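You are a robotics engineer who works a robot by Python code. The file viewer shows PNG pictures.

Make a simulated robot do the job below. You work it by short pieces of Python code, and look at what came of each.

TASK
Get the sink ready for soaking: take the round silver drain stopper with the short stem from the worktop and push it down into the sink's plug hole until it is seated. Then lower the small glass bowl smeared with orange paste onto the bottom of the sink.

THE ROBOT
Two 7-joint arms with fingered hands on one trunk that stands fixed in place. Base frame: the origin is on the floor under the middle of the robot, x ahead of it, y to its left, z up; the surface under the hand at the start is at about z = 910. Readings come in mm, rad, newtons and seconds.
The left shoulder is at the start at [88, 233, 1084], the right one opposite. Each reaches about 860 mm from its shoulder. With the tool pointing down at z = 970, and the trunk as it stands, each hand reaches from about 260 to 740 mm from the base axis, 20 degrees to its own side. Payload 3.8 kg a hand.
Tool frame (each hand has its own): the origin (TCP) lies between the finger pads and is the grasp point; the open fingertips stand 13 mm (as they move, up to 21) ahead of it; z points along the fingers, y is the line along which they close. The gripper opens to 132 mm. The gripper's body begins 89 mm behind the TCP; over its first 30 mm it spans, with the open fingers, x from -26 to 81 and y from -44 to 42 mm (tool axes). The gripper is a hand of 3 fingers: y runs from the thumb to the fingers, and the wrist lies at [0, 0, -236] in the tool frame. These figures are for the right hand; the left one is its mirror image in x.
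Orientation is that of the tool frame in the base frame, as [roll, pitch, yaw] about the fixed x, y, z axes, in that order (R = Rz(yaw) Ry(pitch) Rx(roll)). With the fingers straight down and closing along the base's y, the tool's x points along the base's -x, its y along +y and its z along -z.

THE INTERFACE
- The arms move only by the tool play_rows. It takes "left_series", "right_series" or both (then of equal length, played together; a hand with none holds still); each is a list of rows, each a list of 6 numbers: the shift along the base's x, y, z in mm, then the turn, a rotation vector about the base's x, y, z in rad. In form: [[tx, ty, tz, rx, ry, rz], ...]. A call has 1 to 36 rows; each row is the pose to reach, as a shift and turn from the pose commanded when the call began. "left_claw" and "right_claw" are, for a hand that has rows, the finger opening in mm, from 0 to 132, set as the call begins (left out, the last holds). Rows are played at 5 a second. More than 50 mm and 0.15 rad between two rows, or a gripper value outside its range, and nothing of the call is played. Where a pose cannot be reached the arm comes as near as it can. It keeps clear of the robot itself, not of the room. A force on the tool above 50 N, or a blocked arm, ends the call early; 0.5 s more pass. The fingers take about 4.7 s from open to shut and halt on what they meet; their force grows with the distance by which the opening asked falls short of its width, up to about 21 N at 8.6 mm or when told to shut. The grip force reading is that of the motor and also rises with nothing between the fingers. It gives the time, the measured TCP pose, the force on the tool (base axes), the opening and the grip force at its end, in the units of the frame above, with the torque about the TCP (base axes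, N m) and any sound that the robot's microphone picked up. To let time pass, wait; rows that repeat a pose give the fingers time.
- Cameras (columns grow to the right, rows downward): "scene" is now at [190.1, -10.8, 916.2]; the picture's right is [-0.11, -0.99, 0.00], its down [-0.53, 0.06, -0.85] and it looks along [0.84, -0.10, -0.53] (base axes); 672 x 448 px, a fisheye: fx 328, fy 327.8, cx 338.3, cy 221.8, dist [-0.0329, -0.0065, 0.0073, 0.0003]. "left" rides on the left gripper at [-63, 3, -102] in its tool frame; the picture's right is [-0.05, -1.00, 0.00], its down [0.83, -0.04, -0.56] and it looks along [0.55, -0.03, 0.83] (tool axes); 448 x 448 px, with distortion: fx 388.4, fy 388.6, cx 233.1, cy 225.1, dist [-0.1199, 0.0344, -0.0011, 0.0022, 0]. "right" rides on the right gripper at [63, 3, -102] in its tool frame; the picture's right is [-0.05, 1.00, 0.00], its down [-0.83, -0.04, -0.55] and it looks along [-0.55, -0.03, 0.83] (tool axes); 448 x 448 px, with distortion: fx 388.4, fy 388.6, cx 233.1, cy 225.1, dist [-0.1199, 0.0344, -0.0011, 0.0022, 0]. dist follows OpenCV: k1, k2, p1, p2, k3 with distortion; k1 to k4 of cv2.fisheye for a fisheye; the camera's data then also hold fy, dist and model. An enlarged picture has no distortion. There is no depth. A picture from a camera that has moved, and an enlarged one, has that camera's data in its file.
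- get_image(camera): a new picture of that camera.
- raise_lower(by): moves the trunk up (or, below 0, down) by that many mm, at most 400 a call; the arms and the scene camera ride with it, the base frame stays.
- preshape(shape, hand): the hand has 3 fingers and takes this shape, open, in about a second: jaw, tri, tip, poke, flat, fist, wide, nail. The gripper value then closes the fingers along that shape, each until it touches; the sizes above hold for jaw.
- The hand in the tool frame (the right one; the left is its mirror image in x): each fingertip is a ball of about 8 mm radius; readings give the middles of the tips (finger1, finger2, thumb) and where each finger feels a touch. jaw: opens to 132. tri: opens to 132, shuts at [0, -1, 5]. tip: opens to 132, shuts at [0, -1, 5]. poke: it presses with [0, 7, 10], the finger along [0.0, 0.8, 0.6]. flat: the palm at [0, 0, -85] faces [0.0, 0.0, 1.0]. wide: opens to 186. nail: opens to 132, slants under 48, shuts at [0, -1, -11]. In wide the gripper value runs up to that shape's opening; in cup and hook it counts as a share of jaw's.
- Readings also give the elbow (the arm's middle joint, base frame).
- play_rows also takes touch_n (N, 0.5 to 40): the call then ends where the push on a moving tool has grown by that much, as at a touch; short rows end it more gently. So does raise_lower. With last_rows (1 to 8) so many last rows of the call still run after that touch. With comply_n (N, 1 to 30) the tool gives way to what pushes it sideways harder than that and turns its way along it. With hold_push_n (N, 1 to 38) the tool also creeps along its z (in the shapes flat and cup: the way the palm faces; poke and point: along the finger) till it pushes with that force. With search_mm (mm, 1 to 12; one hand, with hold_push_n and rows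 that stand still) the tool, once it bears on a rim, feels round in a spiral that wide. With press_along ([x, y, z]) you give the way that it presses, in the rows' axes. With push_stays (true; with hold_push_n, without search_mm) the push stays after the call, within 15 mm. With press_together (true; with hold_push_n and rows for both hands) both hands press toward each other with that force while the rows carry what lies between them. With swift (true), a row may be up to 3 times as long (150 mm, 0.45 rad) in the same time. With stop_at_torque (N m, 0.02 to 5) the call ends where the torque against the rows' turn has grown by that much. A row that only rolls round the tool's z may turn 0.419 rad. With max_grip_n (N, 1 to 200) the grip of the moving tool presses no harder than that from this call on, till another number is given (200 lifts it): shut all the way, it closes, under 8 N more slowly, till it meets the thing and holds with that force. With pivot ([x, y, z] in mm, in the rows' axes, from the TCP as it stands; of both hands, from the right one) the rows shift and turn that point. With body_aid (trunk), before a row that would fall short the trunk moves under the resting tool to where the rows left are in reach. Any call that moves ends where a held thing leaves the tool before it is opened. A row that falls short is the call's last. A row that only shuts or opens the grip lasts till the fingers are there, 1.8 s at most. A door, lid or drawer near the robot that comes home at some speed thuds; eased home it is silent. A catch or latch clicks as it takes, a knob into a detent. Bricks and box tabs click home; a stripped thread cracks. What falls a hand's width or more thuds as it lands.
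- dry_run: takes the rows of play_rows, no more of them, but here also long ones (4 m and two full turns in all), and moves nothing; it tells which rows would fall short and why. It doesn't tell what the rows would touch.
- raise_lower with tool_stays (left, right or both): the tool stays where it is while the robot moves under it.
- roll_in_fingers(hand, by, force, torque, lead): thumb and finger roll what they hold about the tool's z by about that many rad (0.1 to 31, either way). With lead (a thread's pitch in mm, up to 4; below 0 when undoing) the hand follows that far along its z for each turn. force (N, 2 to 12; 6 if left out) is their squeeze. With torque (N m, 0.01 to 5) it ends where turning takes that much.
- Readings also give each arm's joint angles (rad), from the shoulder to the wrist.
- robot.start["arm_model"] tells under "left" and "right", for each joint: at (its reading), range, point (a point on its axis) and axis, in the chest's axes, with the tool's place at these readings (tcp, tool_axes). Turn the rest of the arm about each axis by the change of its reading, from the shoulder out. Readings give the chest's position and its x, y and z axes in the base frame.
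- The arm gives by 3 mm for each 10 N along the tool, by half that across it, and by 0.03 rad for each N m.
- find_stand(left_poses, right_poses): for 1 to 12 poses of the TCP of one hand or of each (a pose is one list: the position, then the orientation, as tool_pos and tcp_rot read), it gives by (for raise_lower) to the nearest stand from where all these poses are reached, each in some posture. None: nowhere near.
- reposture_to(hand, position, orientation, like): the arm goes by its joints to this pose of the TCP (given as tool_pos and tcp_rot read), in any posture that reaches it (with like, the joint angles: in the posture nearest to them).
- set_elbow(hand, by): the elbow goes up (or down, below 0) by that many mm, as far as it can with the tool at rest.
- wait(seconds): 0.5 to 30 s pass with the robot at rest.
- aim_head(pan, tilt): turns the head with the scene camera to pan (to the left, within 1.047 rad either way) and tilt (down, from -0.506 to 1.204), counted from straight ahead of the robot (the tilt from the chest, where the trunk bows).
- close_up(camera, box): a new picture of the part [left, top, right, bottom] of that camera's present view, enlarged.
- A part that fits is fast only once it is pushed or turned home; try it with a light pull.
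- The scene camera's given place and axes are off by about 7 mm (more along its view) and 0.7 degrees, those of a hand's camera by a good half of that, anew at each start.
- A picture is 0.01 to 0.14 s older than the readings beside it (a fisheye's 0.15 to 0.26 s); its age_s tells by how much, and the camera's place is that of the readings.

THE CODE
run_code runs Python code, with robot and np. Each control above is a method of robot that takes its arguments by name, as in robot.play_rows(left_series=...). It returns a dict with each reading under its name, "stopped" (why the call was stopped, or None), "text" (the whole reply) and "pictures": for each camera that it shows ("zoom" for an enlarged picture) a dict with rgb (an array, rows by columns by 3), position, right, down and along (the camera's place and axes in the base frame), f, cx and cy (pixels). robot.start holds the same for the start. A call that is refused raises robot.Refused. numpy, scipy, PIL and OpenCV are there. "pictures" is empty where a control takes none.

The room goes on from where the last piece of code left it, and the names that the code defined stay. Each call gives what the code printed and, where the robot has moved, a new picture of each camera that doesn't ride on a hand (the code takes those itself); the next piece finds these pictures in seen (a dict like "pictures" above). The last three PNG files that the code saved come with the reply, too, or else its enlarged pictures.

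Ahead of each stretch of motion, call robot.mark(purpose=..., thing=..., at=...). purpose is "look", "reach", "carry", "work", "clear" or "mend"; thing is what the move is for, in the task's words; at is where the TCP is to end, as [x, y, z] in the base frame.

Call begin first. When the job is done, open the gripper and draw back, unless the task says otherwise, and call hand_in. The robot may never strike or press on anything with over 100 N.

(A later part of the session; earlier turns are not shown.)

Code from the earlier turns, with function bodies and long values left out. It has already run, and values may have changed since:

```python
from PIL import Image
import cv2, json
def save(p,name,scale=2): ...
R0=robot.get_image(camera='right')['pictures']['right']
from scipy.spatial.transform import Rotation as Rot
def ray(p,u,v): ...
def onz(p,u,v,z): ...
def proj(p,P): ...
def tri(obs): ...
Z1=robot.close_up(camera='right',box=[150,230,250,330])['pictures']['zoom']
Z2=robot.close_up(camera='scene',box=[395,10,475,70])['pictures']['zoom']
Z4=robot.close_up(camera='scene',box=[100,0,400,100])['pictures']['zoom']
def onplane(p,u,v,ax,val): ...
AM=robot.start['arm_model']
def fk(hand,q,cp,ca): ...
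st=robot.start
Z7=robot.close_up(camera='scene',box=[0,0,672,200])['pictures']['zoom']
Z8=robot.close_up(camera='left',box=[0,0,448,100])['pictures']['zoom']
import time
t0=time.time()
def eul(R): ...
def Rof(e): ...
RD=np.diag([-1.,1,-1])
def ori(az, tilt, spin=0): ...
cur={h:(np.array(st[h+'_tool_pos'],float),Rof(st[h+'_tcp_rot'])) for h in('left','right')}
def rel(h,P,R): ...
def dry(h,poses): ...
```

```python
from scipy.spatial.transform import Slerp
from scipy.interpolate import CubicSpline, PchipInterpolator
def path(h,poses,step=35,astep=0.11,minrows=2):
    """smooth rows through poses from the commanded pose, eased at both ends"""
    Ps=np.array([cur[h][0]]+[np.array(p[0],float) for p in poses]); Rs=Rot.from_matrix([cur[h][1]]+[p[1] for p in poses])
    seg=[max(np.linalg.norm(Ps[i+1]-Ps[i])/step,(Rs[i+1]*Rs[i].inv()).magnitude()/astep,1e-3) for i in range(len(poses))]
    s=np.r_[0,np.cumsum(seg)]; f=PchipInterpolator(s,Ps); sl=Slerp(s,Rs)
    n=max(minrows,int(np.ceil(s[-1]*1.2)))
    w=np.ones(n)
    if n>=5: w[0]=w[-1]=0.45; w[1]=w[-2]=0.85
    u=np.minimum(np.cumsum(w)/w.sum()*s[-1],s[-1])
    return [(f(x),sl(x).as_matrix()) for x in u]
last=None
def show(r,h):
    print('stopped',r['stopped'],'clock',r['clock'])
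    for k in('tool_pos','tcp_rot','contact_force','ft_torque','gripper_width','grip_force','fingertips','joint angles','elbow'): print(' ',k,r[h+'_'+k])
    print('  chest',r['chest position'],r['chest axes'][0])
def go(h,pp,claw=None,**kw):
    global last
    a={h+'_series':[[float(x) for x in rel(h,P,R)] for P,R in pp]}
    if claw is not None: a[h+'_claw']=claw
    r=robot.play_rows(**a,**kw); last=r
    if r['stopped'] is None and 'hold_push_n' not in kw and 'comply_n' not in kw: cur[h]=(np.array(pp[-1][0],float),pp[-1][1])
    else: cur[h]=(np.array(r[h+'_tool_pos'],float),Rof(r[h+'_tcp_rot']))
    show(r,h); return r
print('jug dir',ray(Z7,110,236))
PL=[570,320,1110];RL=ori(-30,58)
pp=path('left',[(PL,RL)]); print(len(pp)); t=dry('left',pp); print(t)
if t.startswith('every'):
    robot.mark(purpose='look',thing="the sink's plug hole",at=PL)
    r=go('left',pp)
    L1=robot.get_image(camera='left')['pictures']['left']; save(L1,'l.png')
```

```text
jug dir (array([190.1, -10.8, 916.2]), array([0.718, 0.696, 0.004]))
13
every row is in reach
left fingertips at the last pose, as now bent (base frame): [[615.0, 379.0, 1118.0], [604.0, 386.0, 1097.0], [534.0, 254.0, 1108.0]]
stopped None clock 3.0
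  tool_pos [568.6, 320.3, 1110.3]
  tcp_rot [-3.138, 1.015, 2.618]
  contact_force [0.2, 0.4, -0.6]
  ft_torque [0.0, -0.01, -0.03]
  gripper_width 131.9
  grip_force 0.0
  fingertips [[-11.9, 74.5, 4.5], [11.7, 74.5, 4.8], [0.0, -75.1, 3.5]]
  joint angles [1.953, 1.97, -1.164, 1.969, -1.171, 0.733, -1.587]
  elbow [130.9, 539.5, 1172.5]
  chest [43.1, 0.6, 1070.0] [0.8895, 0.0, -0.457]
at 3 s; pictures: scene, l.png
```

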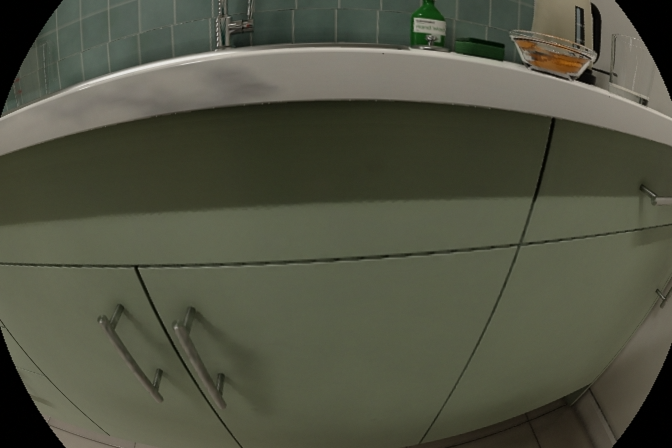

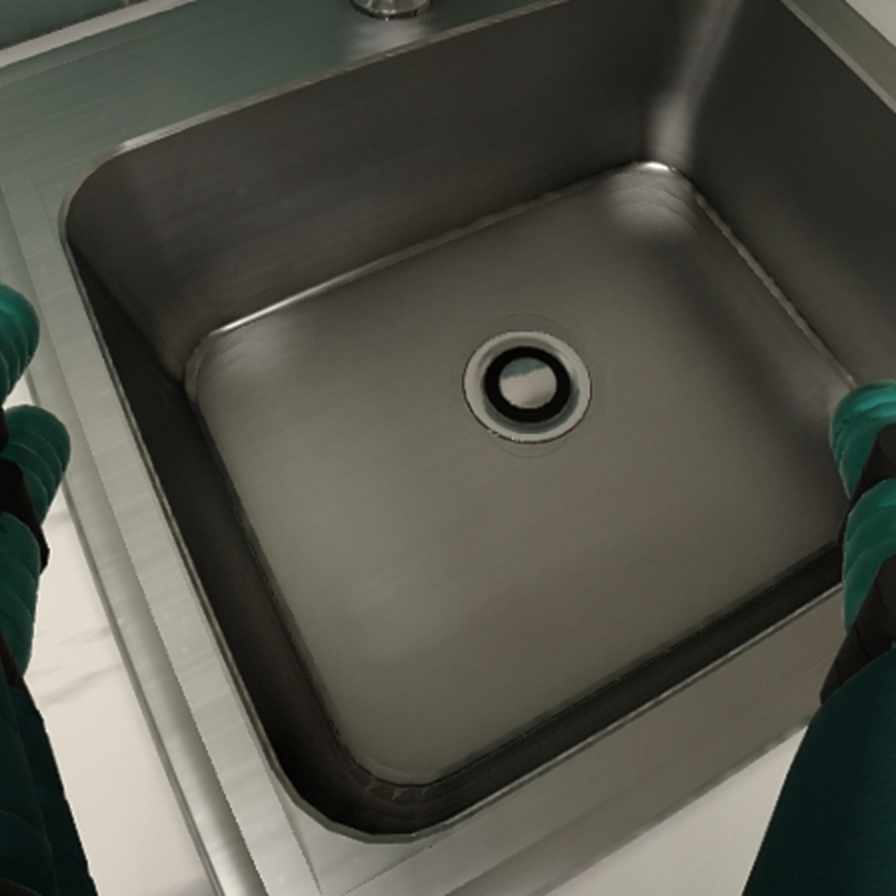

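```python
ZD=robot.close_up(camera='left',box=[222,152,306,236])['pictures']['zoom'];save(ZD,'z1.png',2)
for z in(720,730,740,750,760): print(onz(L1,263.5,193,z),np.linalg.norm(onz(L1,231,191,z)-onz(L1,296,195,z)))
for n,(u,v) in dict(far=(200,25),far2=(100,61),left=(60,195),left2=(125,360),near=(300,372),near2=(400,306),right=(420,28),tap=(196,3)).items(): print(n,onz(L1,u,v,915))
for z in (730,750):
  for n,(u,v) in dict(far=(200,130),left=(130,285),near=(320,334),right=(390,143)).items(): print(n,onz(L1,u,v,z))
```

```text
[737.239 157.753 720.   ] 96.27723799291145
[732.983 161.602 730.   ] 94.34783442591923
[728.728 165.45  740.   ] 92.41843085892701
[724.473 169.299 750.   ] 90.4890272919348
[720.217 173.148 760.   ] 88.55962372494254
far [880.457 185.036 915.   ]
far2 [877.361 307.707 915.   ]
left [736.229 395.906 915.   ]
left2 [578.809 397.489 915.   ]
near [509.297 285.399 915.   ]
near2 [512.058 185.302 915.   ]
right [767.396 -59.952 915.   ]
tap [919.293 171.533 915.   ]
far [875.321 193.196 730.   ]
left [695.238 384.015 730.   ]
near [526.447 199.6   730.   ]
right [719.603 -67.356 730.   ]
far [860.989 199.601 750.   ]
left [688.271 382.615 750.   ]
near [526.384 205.743 750.   ]
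right [711.639 -50.295 750.   ]
at 3 s; pictures: z1.png
```

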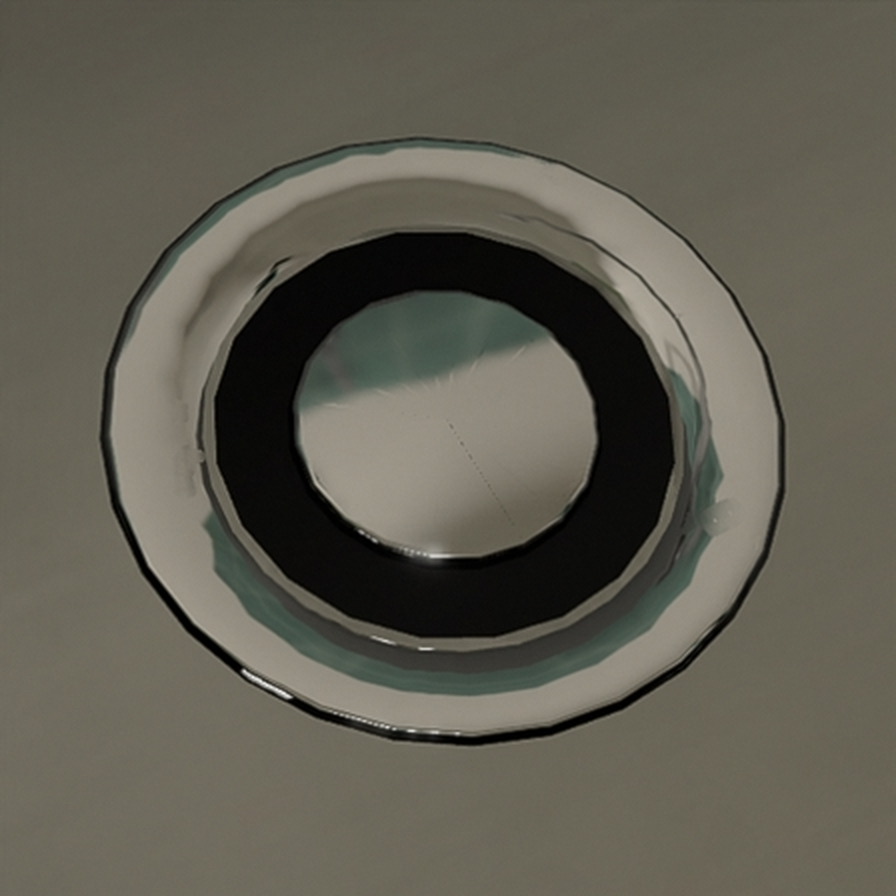

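```python
robot.mark(purpose='look',thing="the way to the sink's plug hole",at=list(cur['right'][0]))
r=robot.aim_head(pan=-0.15,tilt=-0.35)
S1=robot.get_image(camera='scene'); rr=S1; S1=S1['pictures']['scene']
print({k:v for k,v in S1.items() if k!='rgb'})
im=cv2.resize(np.ascontiguousarray(S1['rgb']).astype(np.uint8),None,fx=2,fy=2,interpolation=cv2.INTER_CUBIC)
for h in('left','right'):
    tcp,T,pts=fk(h,r[h+'_joint angles'],r['chest position'],r['chest axes'])
    for u,v in proj(S1,np.r_[pts[3:],[tcp]]): cv2.circle(im,(int(2*u),int(2*v)),4,(255,0,0),-1)
Image.fromarray(im).save('s.png')
```

```text
{'position': array([191.3, -14.6, 971.5]), 'right': array([-0.149, -0.989,  0.   ]), 'down': array([ 0.,  0., -1.]), 'along': array([ 0.989, -0.149,  0.   ]), 'f': 328.0, 'cx': 338.3, 'cy': 221.8, 'fy': 327.8, 'dist': array([-0.033, -0.006,  0.007,  0.   ]), 'model': 'fisheye', 'age_s': 0.207}
at 4 s; pictures: scene, s.png
```

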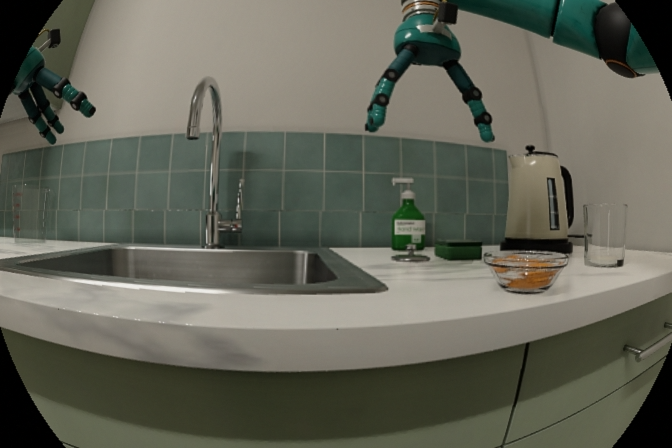

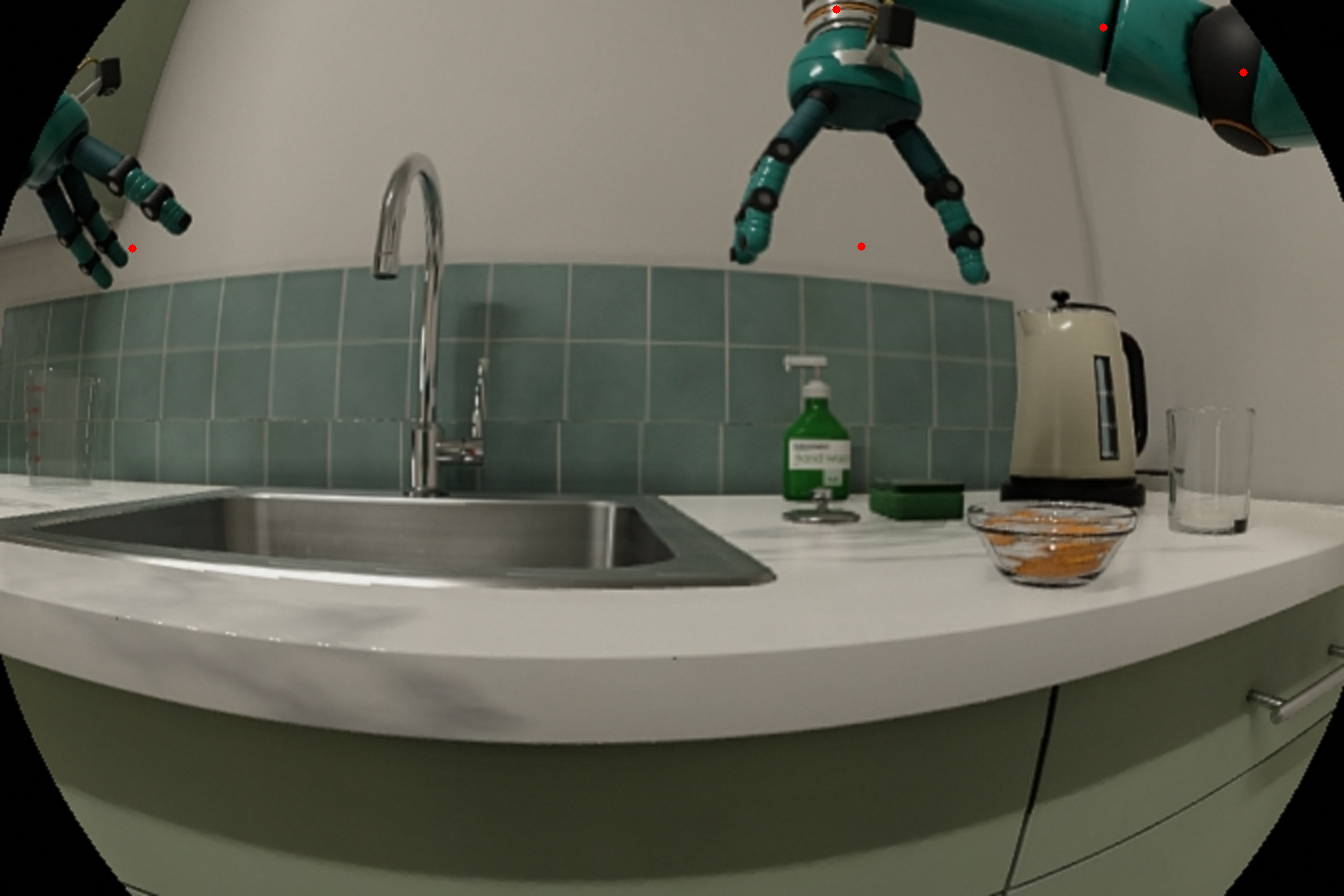

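```python
ZB=robot.close_up(camera='scene',box=[475,225,578,305])['pictures']['zoom'];save(ZB,'z1.png',2)
ZS=robot.close_up(camera='scene',box=[380,225,442,280])['pictures']['zoom'];save(ZS,'z2.png',2)
ZH=robot.close_up(camera='scene',box=[355,0,505,150])['pictures']['zoom'];save(ZH,'z3.png',2)
print('spout',tri([(S1,192.5,138),(Z4,250,75)]))
print('arch top',onplane(S1,208,76,1,165))
for z in (906,908,910):
  print(z,'bowl near',onz(S1,527,293,z),'tumbler near',onz(S1,604,267,z),'stopper',onz(S1,410.5,261.5,z),'edge',onz(S1,338,329,z),'jug',onz(S1,30,243,z),'kettle',onz(S1,536,254,z))
```

```text
spout (array([ 753.528,  163.157, 1121.387]), [np.float64(1.3859269039979352), np.float64(1.3859269039979143)])
arch top [ 813.725  165.    1274.376]
906 bowl near [ 420.487 -224.661  906.   ] tumbler near [ 478.527 -447.129  906.   ] stopper [ 695.846 -211.181  906.   ] edge [381.52  -43.136 906.   ] jug [977.556 829.43  906.   ] kettle [ 696.707 -497.379  906.   ]
908 bowl near [ 413.489 -218.247  908.   ] tumbler near [ 469.757 -433.922  908.   ] stopper [ 680.44  -205.178  908.   ] edge [375.712 -42.265 908.   ] jug [953.548 803.658 908.   ] kettle [ 681.275 -482.638  908.   ]
910 bowl near [ 406.491 -211.832  910.   ] tumbler near [ 460.987 -420.715  910.   ] stopper [ 665.034 -199.176  910.   ] edge [369.904 -41.394 910.   ] jug [929.54  777.886 910.   ] kettle [ 665.842 -467.897  910.   ]
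at 4 s; pictures: z1.png, z2.png, z3.png
```

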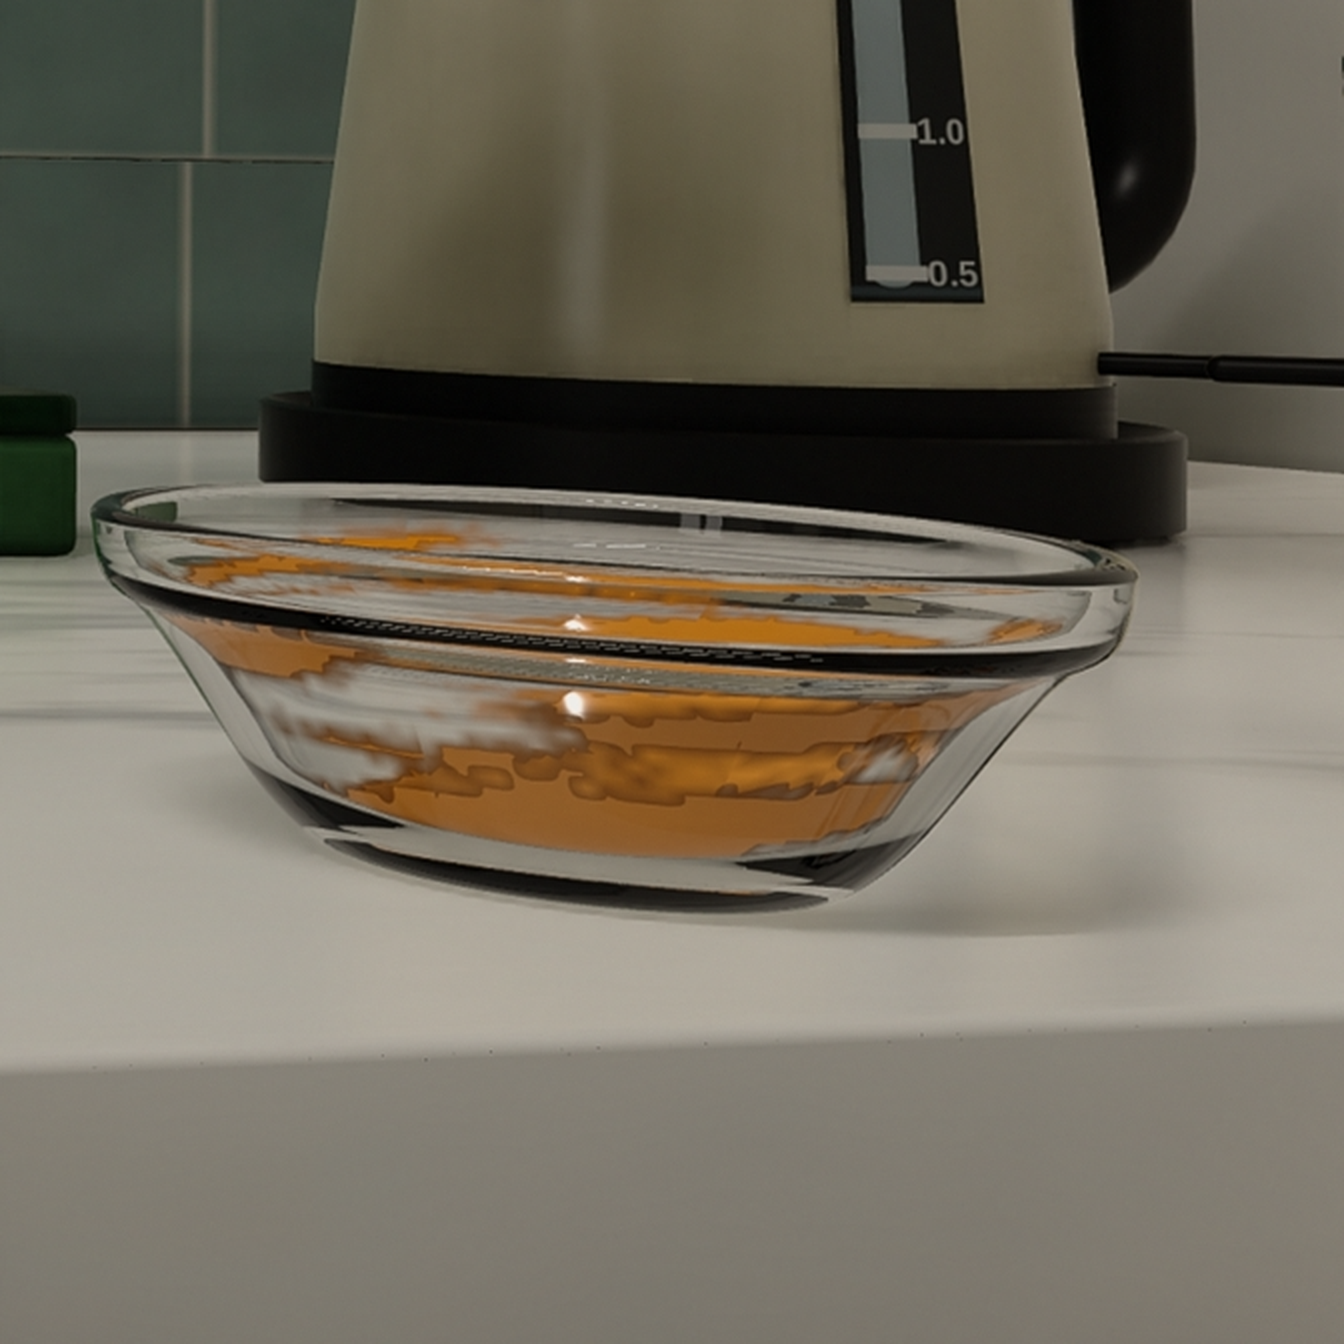

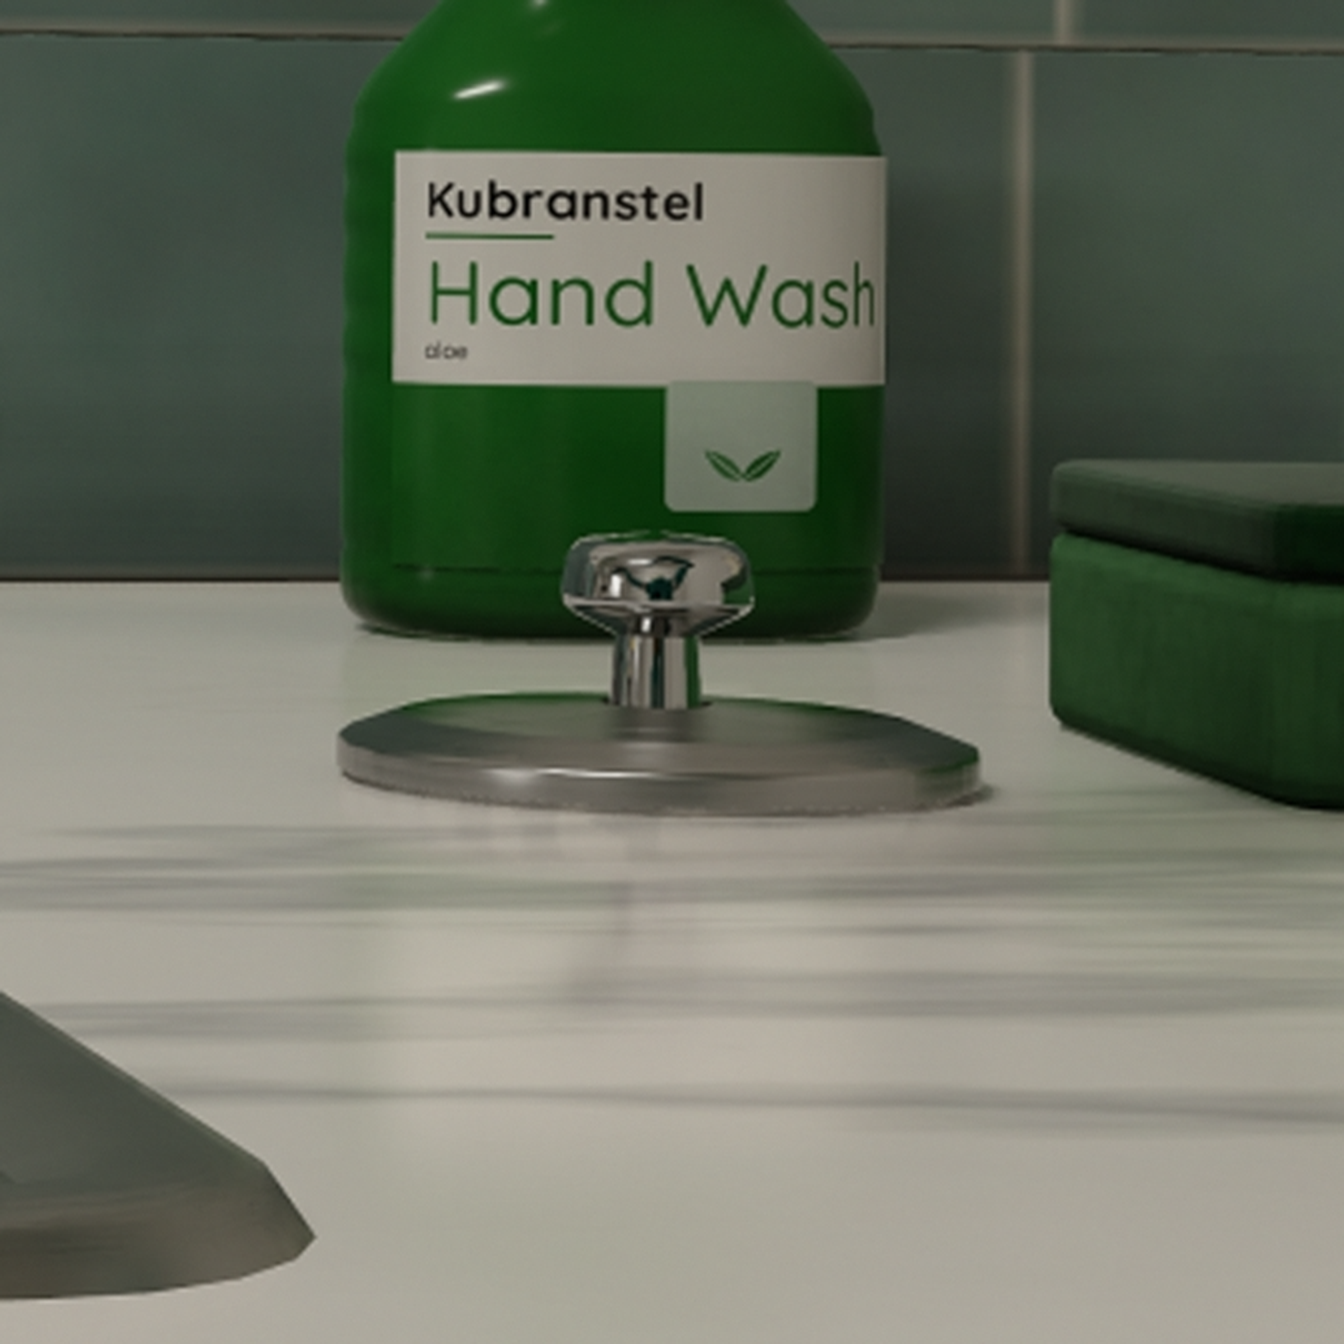

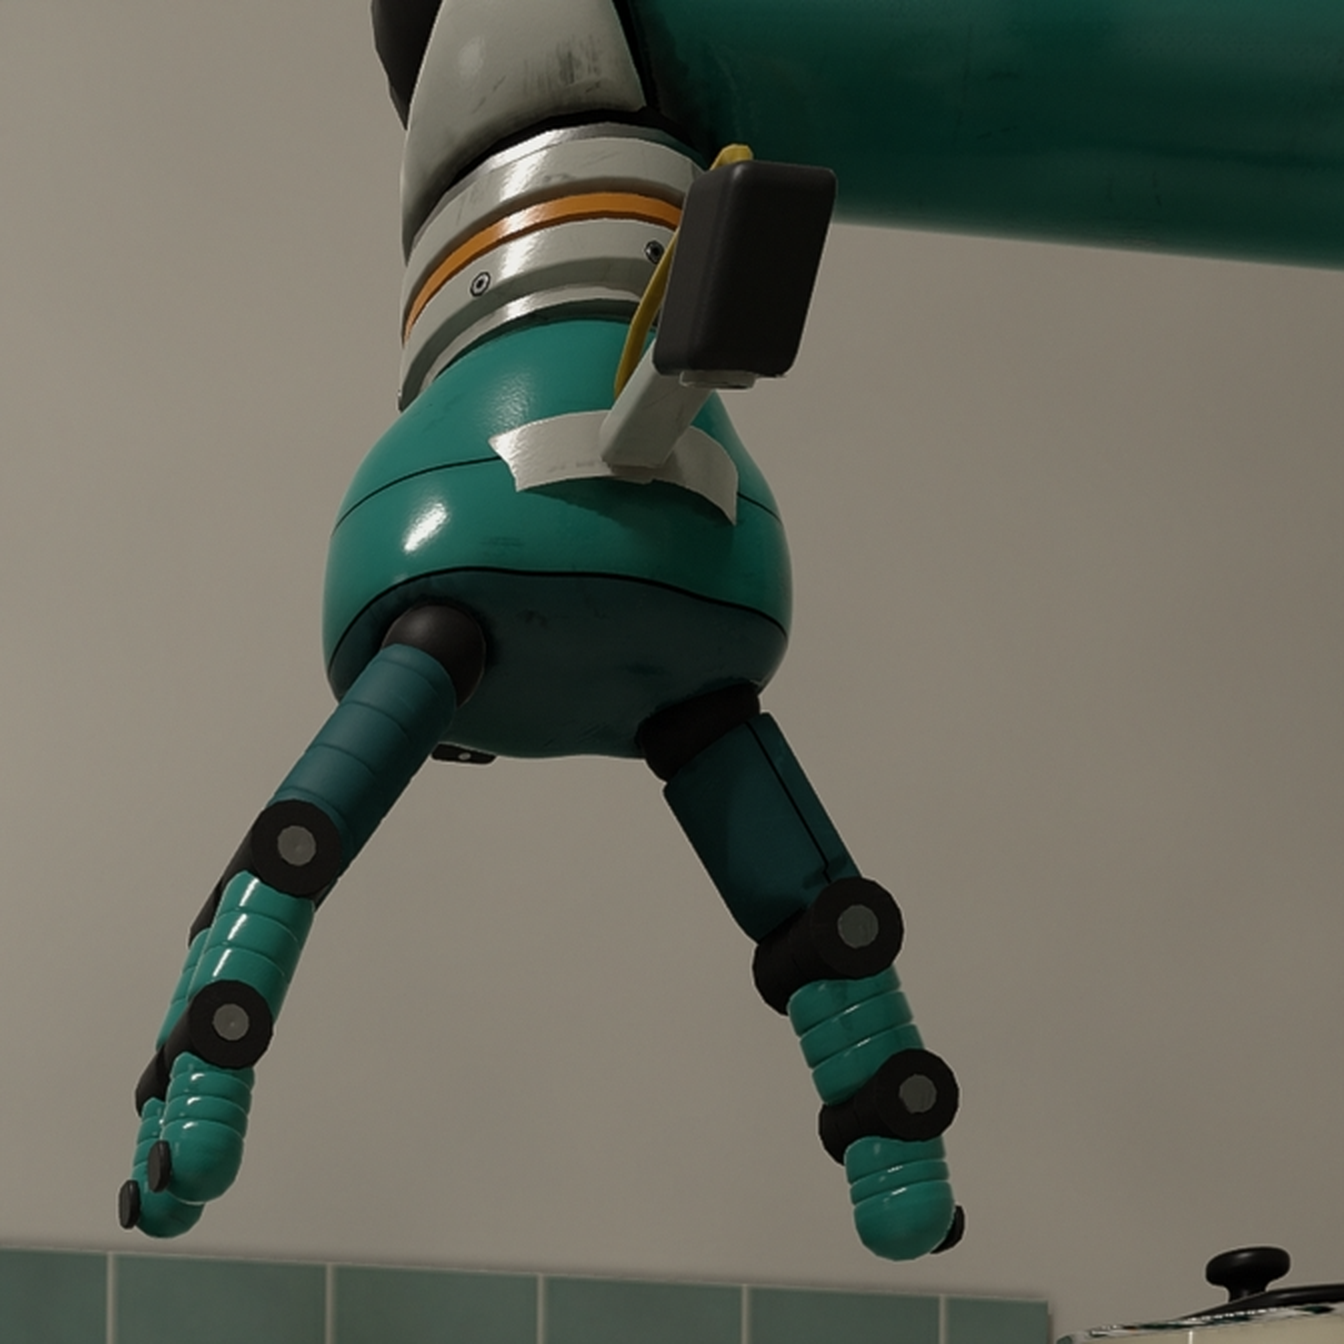

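```python
for n,(u,v) in dict(a=(136,251),b=(137,316),c=(70,244)).items(): print('sponge',n,onz(R0,u,v,911))
robot.mark(purpose='reach',thing='round silver drain stopper',at=[712,-220,933])
r=robot.preshape(shape='tip',hand='right'); show(r,'right')
r=robot.raise_lower(by=-80); show(r,'right'); show(r,'left'); print(r['text'])
last=r
```

```text
sponge a [ 680.866 -274.66   911.   ]
sponge b [ 765.825 -290.835  911.   ]
sponge c [ 670.066 -334.891  911.   ]
stopped None clock 5.3
  tool_pos [533.5, -177.7, 1088.5]
  tcp_rot [3.141, 0.001, 3.142]
  contact_force [-0.4, 0.3, -0.3]
  ft_torque [0.0, -0.01, 0.01]
  gripper_width 131.9
  grip_force 0.1
  fingertips [[11.9, 74.0, 4.5], [-11.6, 74.4, 5.2], [-0.2, -74.6, 4.2]]
  joint angles [2.238, 1.061, -1.075, 1.415, -1.306, 2.012, 2.525]
  elbow [357.5, -376.6, 1188.6]
  chest [43.1, 0.6, 1070.0] [0.8895, 0.0, -0.457]
stopped None clock 6.8
  tool_pos [533.6, -177.2, 1008.7]
  tcp_rot [3.141, 0.001, 3.142]
  contact_force [0.5, 0.1, -0.7]
  ft_torque [0.01, 0.01, 0.02]
  gripper_width 131.9
  grip_force 0.0
  fingertips [[11.9, 74.0, 4.5], [-11.6, 74.4, 5.2], [-0.2, -74.6, 4.2]]
  joint angles [2.342, 1.114, -1.082, 1.489, -1.279, 2.012, 2.578]
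  elbow [371.1, -387.5, 1107.4]
  chest [56.7, 0.1, 994.2] [0.8387, 0.0, -0.5446]
stopped None clock 6.8
  tool_pos [569.6, 320.6, 1030.1]
  tcp_rot [-3.137, 1.014, 2.62]
  contact_force [-0.2, -0.5, -0.6]
  ft_torque [0.0, -0.02, 0.0]
  gripper_width 131.9
  grip_force 0.1
  fingertips [[-11.9, 74.5, 4.5], [11.7, 74.5, 4.8], [0.0, -75.1, 3.5]]
  joint angles [1.401, 2.121, -0.595, 1.99, -0.99, 0.62, -1.674]
  elbow [118.8, 530.3, 1124.9]
  chest [56.7, 0.1, 994.2] [0.8387, 0.0, -0.5446]
clock: 6.8
left_tool_pos: [569.6, 320.6, 1030.1]
left_tcp_rot: [-3.137, 1.014, 2.62]
left_contact_force: [-0.2, -0.5, -0.6]
left_ft_torque: [0.0, -0.02, 0.0]
left_gripper_width: 131.9
left_grip_force: 0.1
left_shape: jaw
left_fingertips: [[-11.9, 74.5, 4.5], [11.7, 74.5, 4.8], [0.0, -75.1, 3.5]]
left_joint angles: [1.401, 2.121, -0.595, 1.99, -0.99, 0.62, -1.674]
left_elbow: [118.8, 530.3, 1124.9]
right_tool_pos: [533.6, -177.2, 1008.7]
right_tcp_rot: [3.141, 0.001, 3.142]
right_contact_force: [0.5, 0.1, -0.7]
right_ft_torque: [0.01, 0.01, 0.02]
right_gripper_width: 131.9
right_grip_force: 0.0
right_shape: tip
right_fingertips: [[11.9, 74.0, 4.5], [-11.6, 74.4, 5.2], [-0.2, -74.6, 4.2]]
right_joint angles: [2.342, 1.114, -1.082, 1.489, -1.279, 2.012, 2.578]
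right_elbow: [371.1, -387.5, 1107.4]
trunk travel left (down, up): [-291.0, 190.0]
chest position: [56.7, 0.1, 994.2]
chest axes: [[0.8387, 0.0, -0.5446], [0.0, 1.0, 0.0], [0.5446, 0.0, 0.8387]]
head pan, tilt: [-0.15, 0.0]
at 7 s; pictures: scene
```

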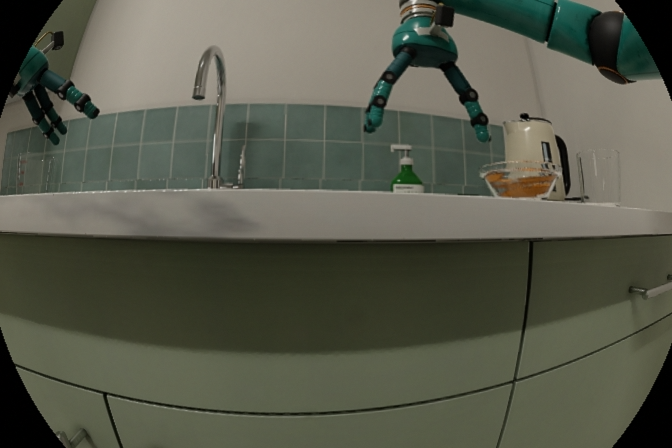

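```python
for h in('left','right'): cur[h]=(cur[h][0]+[0,0,-80],cur[h][1])
def img(c): return robot.get_image(camera=c)['pictures'][c]
def zoom_at(c,P,half_mm,p=None):
    p=p or img(c); u,v=proj(p,P)[0]; hw=p['f']*half_mm/np.linalg.norm(np.array(P)-p['position'])
    W=p['rgb'].shape[1];H=p['rgb'].shape[0]
    box=[int(max(0,u-hw)),int(max(0,v-hw)),int(min(W,u+hw)),int(min(H,v+hw))]
    return robot.close_up(camera=c,box=box)['pictures']['zoom']
L2=img('left');R2=img('right')
ZD2=zoom_at('left',[729,165,740],60,L2); ZK2=zoom_at('right',[712,-219,920],48,R2)
save(L2,'l.png');save(ZD2,'z1.png');save(ZK2,'z2.png')
print(fk('right',last['right_joint angles'],last['chest position'],last['chest axes'])[2])
for t in (26,28,30,32,34):
    ps=[([600,-200,1000],ori(10,t/2,-90)),([713,-220,935],ori(20,t,-179)),([620,30,980],ori(32,t,-179)),([729,165,752],ori(32,t,-179))]
    print(t,dry('right',ps).split('\n')[0])
```

```text
[[  73.474 -173.8    983.308]
 [ 103.786 -232.613 1003.059]
 [ 179.069 -286.093 1031.7  ]
 [ 367.403 -386.983 1110.323]
 [ 435.437 -332.558 1158.866]
 [ 533.398 -178.154 1245.563]
 [ 533.589 -178.134 1190.552]]
26 right hand would fall short: row 2, 3, 4 (row 2: joint 3, 7 at its end (1 is at the shoulder); short by 41.0 mm and 1.501 rad; the last pose is in reach with the trunk moved by -100.0 mm; with body_aid the robot looks for a place from which the rows are in reach)
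28 right hand would fall short: row 2, 3, 4 (row 2: joint 3, 7 at its end (1 is at the shoulder); short by 41.0 mm and 1.484 rad; the last pose is in reach with the trunk moved by -50.0 mm; with body_aid the robot looks for a place from which the rows are in reach)
30 right hand would fall short: row 2, 3, 4 (row 2: joint 3, 7 at its end (1 is at the shoulder); short by 41.0 mm and 1.484 rad; the last pose is in reach with the trunk moved by -50.0 mm; with body_aid the robot looks for a place from which the rows are in reach)
32 right hand would fall short: row 2, 3, 4 (row 2: joint 3, 7 at its end (1 is at the shoulder); short by 41.0 mm and 1.466 rad; another posture of the arm reaches the last pose; with body_aid the robot looks for a place from which the rows are in reach)
34 right hand would fall short: row 2, 3, 4 (row 2: joint 3, 7 at its end (1 is at the shoulder); short by 41.0 mm and 1.449 rad; another posture of the arm reaches the last pose; with body_aid the robot looks for a place from which the rows are in reach)
at 7 s; pictures: scene, l.png, z1.png, z2.png
```

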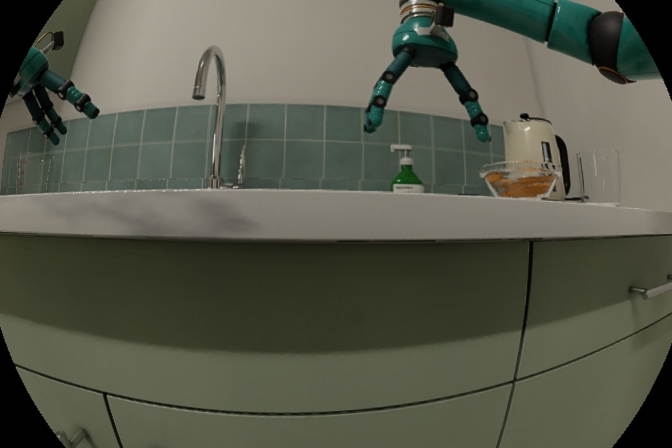

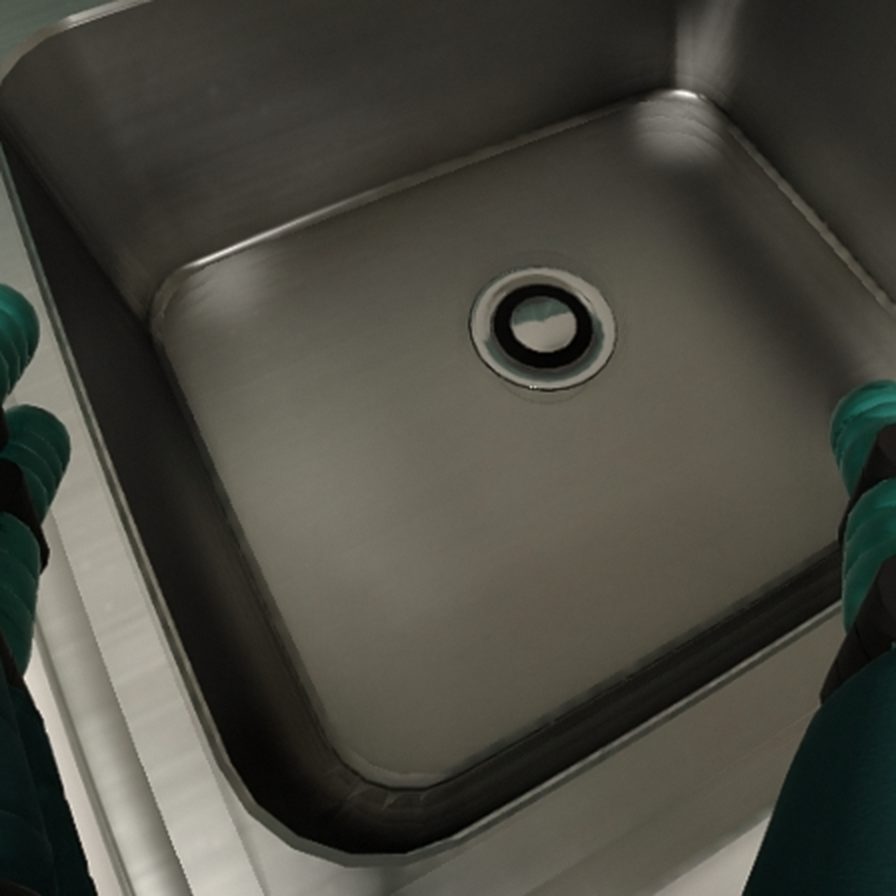

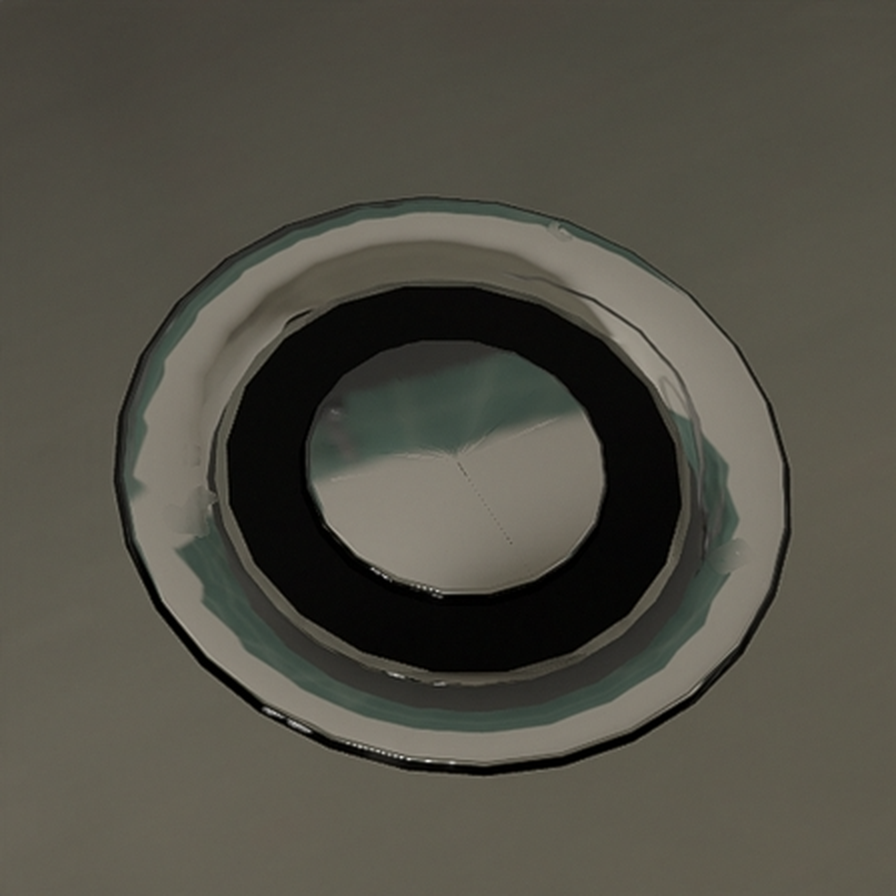

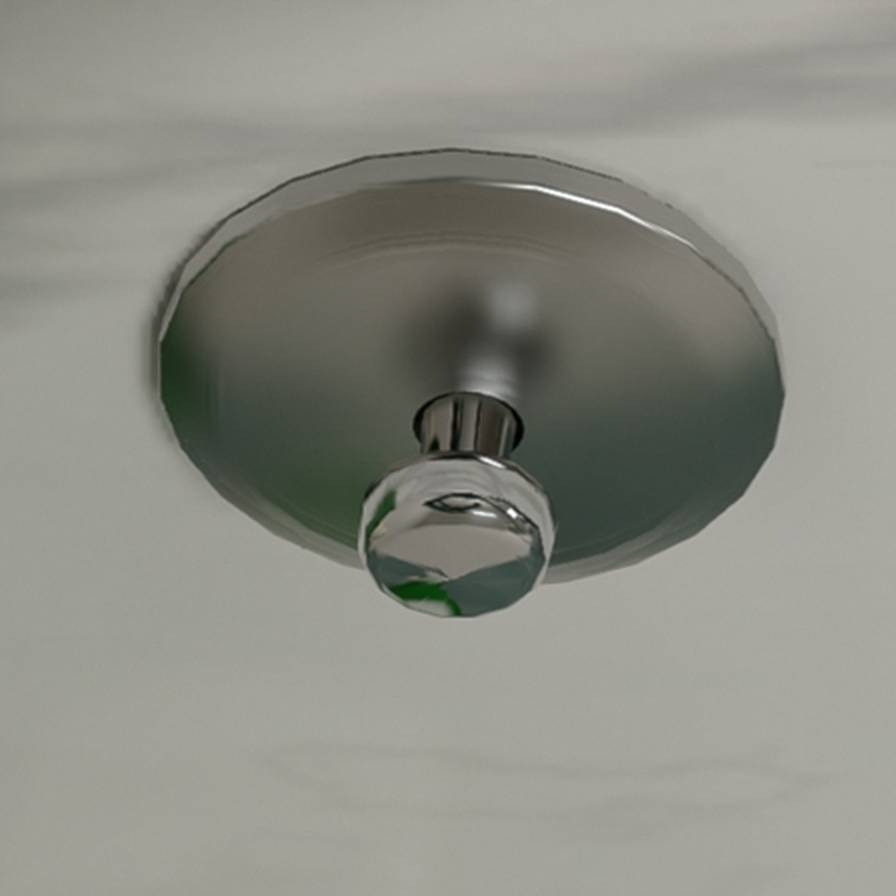

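```python
from scipy.optimize import least_squares
print('drain centre',tri([(ZD,448/2,419/2),(ZD2,456/2,459/2)]))
print('stem base',tri([(Z1,452/2,454/2),(ZK2,468/2,428/2)]))
def fitcircle(views,x0,fixz=None):
    def res(x):
        z=x[2] if fixz is None else fixz
        return [np.hypot(*(onz(p,u/2-.25,v/2-.25,z)[:2]-x[:2]))-x[3] for p,pts in views for u,v in pts]+([] if fixz is None else [x[2]-fixz])
    s=least_squares(res,x0); return s.x,np.abs(s.fun).max()
dv=[(ZD,[(215,430),(673,430),(430,231),(460,637),(290,265),(613,575),(283,580),(612,293)]),(ZD2,[(227,455),(682,500),(440,285),(470,672),(288,332),(632,612),(290,605),(622,347)])]
print('black ring',fitcircle(dv,[729,165,740,31]))
def ik(h,P,R,q0,rd,elbow_w=0.0,elbow=None):
    lo,hi=np.array(AM[h]['range']).T
    def res(q):
        t,T,pts=fk(h,q,rd['chest position'],rd['chest axes'])
        e=np.r_[t-P,300*Rot.from_matrix(T@R.T).as_rotvec(),1.5*(q-q0)]
        if elbow is not None: e=np.r_[e,elbow_w*(pts[3]-elbow)]
        return e
    s=least_squares(res,np.clip(q0,lo+1e-4,hi-1e-4),bounds=(lo,hi))
    return s.x,np.linalg.norm(s.fun[:6]),fk(h,s.x,rd['chest position'],rd['chest axes'])[2]
def dcount(p):
    # distance of a point to worktop and sink walls
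    x,y,z=p; top=915
    if 507<x<878 and -62<y<394:
        m=min(x-507,878-x,y+62,394-y)
        if x<557 and y<-12: m=50-np.hypot(x-557,y+12)
        m=max(m,0)
        return np.hypot(m,max(0,z-top))
    if x<376: return np.hypot(376-x,max(0,z-top))
    return z-top
def clear(pts):
    return [round(min(dcount(pts[a]+(pts[b]-pts[a])*s) for s in np.linspace(0,1,40))) for a,b in((1,3),(3,5))]
def simulate(h,pp,rd,every=4):
    q=np.array(rd[h+'_joint angles'])
    for i,(P,R) in enumerate(pp):
        q,e,pts=ik(h,np.array(P),R,q,rd)
        if i%every==0 or i==len(pp)-1: print(i,np.round(P),q.round(2),round(e,1),'elbow',pts[3].round(),'wrist',pts[5].round(),clear(pts))
    return q
for sp in (0,-180):
    t=34
    ps=[([600,-200,1000],ori(10,t/2,sp/2)),([713,-220,935],ori(20,t,sp)),([690,-200,980],ori(20,t,sp)),([640,30,980],ori(32,t,sp)),([729,165,755],ori(32,t,sp))]
    simulate('right',path('right',ps),last)
```

```text
drain centre (array([742.531, 152.057, 712.571]), [np.float64(0.385651949215127), np.float64(0.3856519492149309)])
stem base (array([ 716.241, -219.134,  915.638]), [np.float64(0.07965845795467134), np.float64(0.07965845795464105)])
black ring (array([744.026, 150.844, 706.737,  33.44 ]), np.float64(1.3080550973687934))
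0 [ 541. -181. 1008.] [ 2.34  1.13 -1.08  1.5  -1.31  1.99  2.54] 0.0 elbow [ 366. -391. 1109.] wrist [ 532. -182. 1245.] [184, 195]
4 [ 619. -204.  993.] [ 2.24  1.21 -1.06  1.54 -1.54  1.71  2.23] 0.0 elbow [ 354. -418. 1090.] wrist [ 541. -221. 1216.] [172, 177]
8 [ 711. -219.  940.] [ 2.05  1.22 -1.05  1.45 -1.69  1.31  1.95] 0.0 elbow [ 356. -432. 1048.] wrist [ 587. -264. 1136.] [134, 134]
12 [ 667. -135.  980.] [ 2.16  1.14 -1.04  1.59 -1.68  1.41  2.11] 0.0 elbow [ 370. -405. 1069.] wrist [ 546. -189. 1176.] [150, 154]
16 [642.   1. 980.] [ 2.26  0.87 -1.09  1.53 -1.74  1.42  2.24] 0.0 elbow [ 406. -320. 1077.] wrist [ 527.  -65. 1176.] [150, 162]
20 [649.  84. 952.] [ 2.28  0.65 -1.14  1.36 -1.81  1.36  2.26] 0.0 elbow [ 420. -250. 1068.] wrist [ 537.   14. 1148.] [141, 153]
24 [691. 144. 840.] [ 2.17  0.4  -1.24  1.05 -1.92  1.16  2.19] 0.0 elbow [ 424. -181. 1011.] wrist [ 579.   74. 1036.] [94, 96]
27 [729. 165. 755.] [ 2.1   0.16 -1.25  0.58 -1.91  0.97  1.95] 0.0 elbow [ 403. -114.  967.] wrist [617.  95. 951.] [52, 44]
0 [ 535. -178. 1008.] [ 2.35  1.12 -1.09  1.49 -1.28  2.01  2.53] 0.0 elbow [ 367. -387. 1111.] wrist [ 533. -177. 1245.] [185, 196]
4 [ 545. -183. 1008.] [ 2.34  1.12 -1.08  1.51 -1.35  2.    2.17] 0.0 elbow [ 367. -388. 1110.] wrist [ 529. -174. 1244.] [184, 195]
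8 [ 558. -188. 1007.] [ 2.32  1.13 -1.06  1.54 -1.42  1.97  1.78] 0.0 elbow [ 366. -392. 1106.] wrist [ 525. -177. 1241.] [182, 192]
12 [ 572. -193. 1005.] [ 2.3   1.15 -1.04  1.56 -1.48  1.92  1.39] 0.0 elbow [ 363. -400. 1101.] wrist [ 524. -186. 1236.] [179, 187]
16 [ 589. -197. 1002.] [ 2.26  1.18 -1.02  1.56 -1.52  1.85  0.98] 0.0 elbow [ 360. -408. 1095.] wrist [ 527. -200. 1230.] [175, 181]
20 [ 607. -202.  998.] [ 2.23  1.19 -1.01  1.56 -1.56  1.78  0.58] 0.0 elbow [ 358. -414. 1089.] wrist [ 533. -212. 1222.] [170, 175]
24 [ 635. -207.  984.] [ 2.2   1.19 -1.03  1.55 -1.64  1.69  0.18] 0.0 elbow [ 359. -416. 1080.] wrist [ 545. -216. 1203.] [163, 166]
28 [ 668. -213.  965.] [ 2.15  1.2  -1.05  1.52 -1.7   1.57 -0.23] 0.0 elbow [ 360. -419. 1068.] wrist [ 562. -227. 1176.] [152, 154]
32 [ 696. -217.  947.] [ 2.1   1.2  -1.06  1.48 -1.72  1.43 -0.65] 0.0 elbow [ 360. -423. 1056.] wrist [ 579. -243. 1151.] [141, 142]
36 [ 712. -220.  936.] [ 2.05  1.21 -1.05  1.45 -1.71  1.32 -1.07] 0.0 elbow [ 358. -429. 1047.] wrist [ 588. -260. 1133.] [133, 133]
40 [ 682. -183.  980.] [ 2.13  1.21 -1.03  1.54 -1.67  1.4  -1.1 ] 0.0 elbow [ 358. -424. 1066.] wrist [ 558. -231. 1176.] [151, 152]
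44 [650. -56. 980.] [ 2.22  0.99 -1.06  1.59 -1.72  1.43 -0.93] 0.0 elbow [ 393. -361. 1073.] wrist [ 532. -117. 1176.] [149, 158]
48 [641.  49. 976.] [ 2.29  0.74 -1.11  1.44 -1.76  1.41 -0.9 ] 0.0 elbow [ 415. -281. 1078.] wrist [ 529.  -21. 1172.] [149, 163]
52 [667. 118. 901.] [ 2.23  0.53 -1.19  1.24 -1.87  1.28 -0.89] 0.0 elbow [ 425. -216. 1042.] wrist [ 555.   48. 1097.] [120, 127]
56 [721. 162. 772.] [ 2.11  0.22 -1.26  0.72 -1.93  1.01 -1.11] 0.0 elbow [ 411. -132.  975.] wrist [609.  92. 968.] [60, 56]
57 [729. 165. 755.] [ 2.1   0.16 -1.25  0.59 -1.91  0.97 -1.19] 0.0 elbow [ 403. -114.  967.] wrist [617.  95. 951.] [52, 44]
at 7 s; pictures: none, as the robot has not moved
```

```python
rd=robot.get_image(camera='left');L2b=rd['pictures']['left']; print(rd.get('clock'),L2b['position'],L2['position'],L1['position'],ZD['position'],ZD['along'],L1['along'],L2['along'],ZD2['along'],L2b['along'])
for n,(u,v) in dict(far=(90,17),left=(60,280),left2=(215,715),near=(560,800),near2=(800,630)).items(): print(n,onz(L2,u/2,v/2,915))
for z in (730,740,750):
  print(z,[ (n,onz(L2,u/2,v/2,z)[:2].round(1)) for n,(u,v) in dict(far=(400,183),far2=(230,253),left=(230,520),near=(640,668),right=(830,238),drain=(543.5,327)).items()])
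ZD3=zoom_at('left',[729,165,740],60,L2b); save(ZD3,'z1.png')
ZW=robot.close_up(camera='left',box=[0,0,448,448])['pictures']['zoom'];save(ZW,'z2.png',3)
save(R2,'r.png')
```

```text
None [ 525.5  349.4 1137.5] [ 525.5  349.4 1137.5] [ 524.9  349.8 1219. ] [ 524.9  349.8 1219. ] [ 0.342 -0.233 -0.91 ] [ 0.342 -0.233 -0.91 ] [ 0.341 -0.233 -0.911] [ 0.341 -0.233 -0.911] [ 0.341 -0.233 -0.911]
far [869.874 340.769 915.   ]
left [733.028 389.123 915.   ]
left2 [570.38 392.31 915.  ]
near [506.763 319.308 915.   ]
near2 [511.633 232.16  915.   ]
730 [('far', array([876.9, 189.4])), ('far2', array([873.3, 315.2])), ('left', array([701. , 381.5])), ('near', array([526.5, 223.9])), ('right', array([704.4, -59.1])), ('drain', array([730.3, 161.7]))]
740 [('far', array([868.3, 193.4])), ('far2', array([864.8, 316. ])), ('left', array([696.7, 380.7])), ('near', array([526.5, 227. ])), ('right', array([700. , -49.1])), ('drain', array([725.3, 166.3]))]
750 [('far', array([859.7, 197.3])), ('far2', array([856.2, 316.9])), ('left', array([692.4, 379.9])), ('near', array([526.5, 230.1])), ('right', array([695.6, -39.1])), ('drain', array([720.3, 170.9]))]
at 7 s; pictures: z1.png, z2.png, r.png
```

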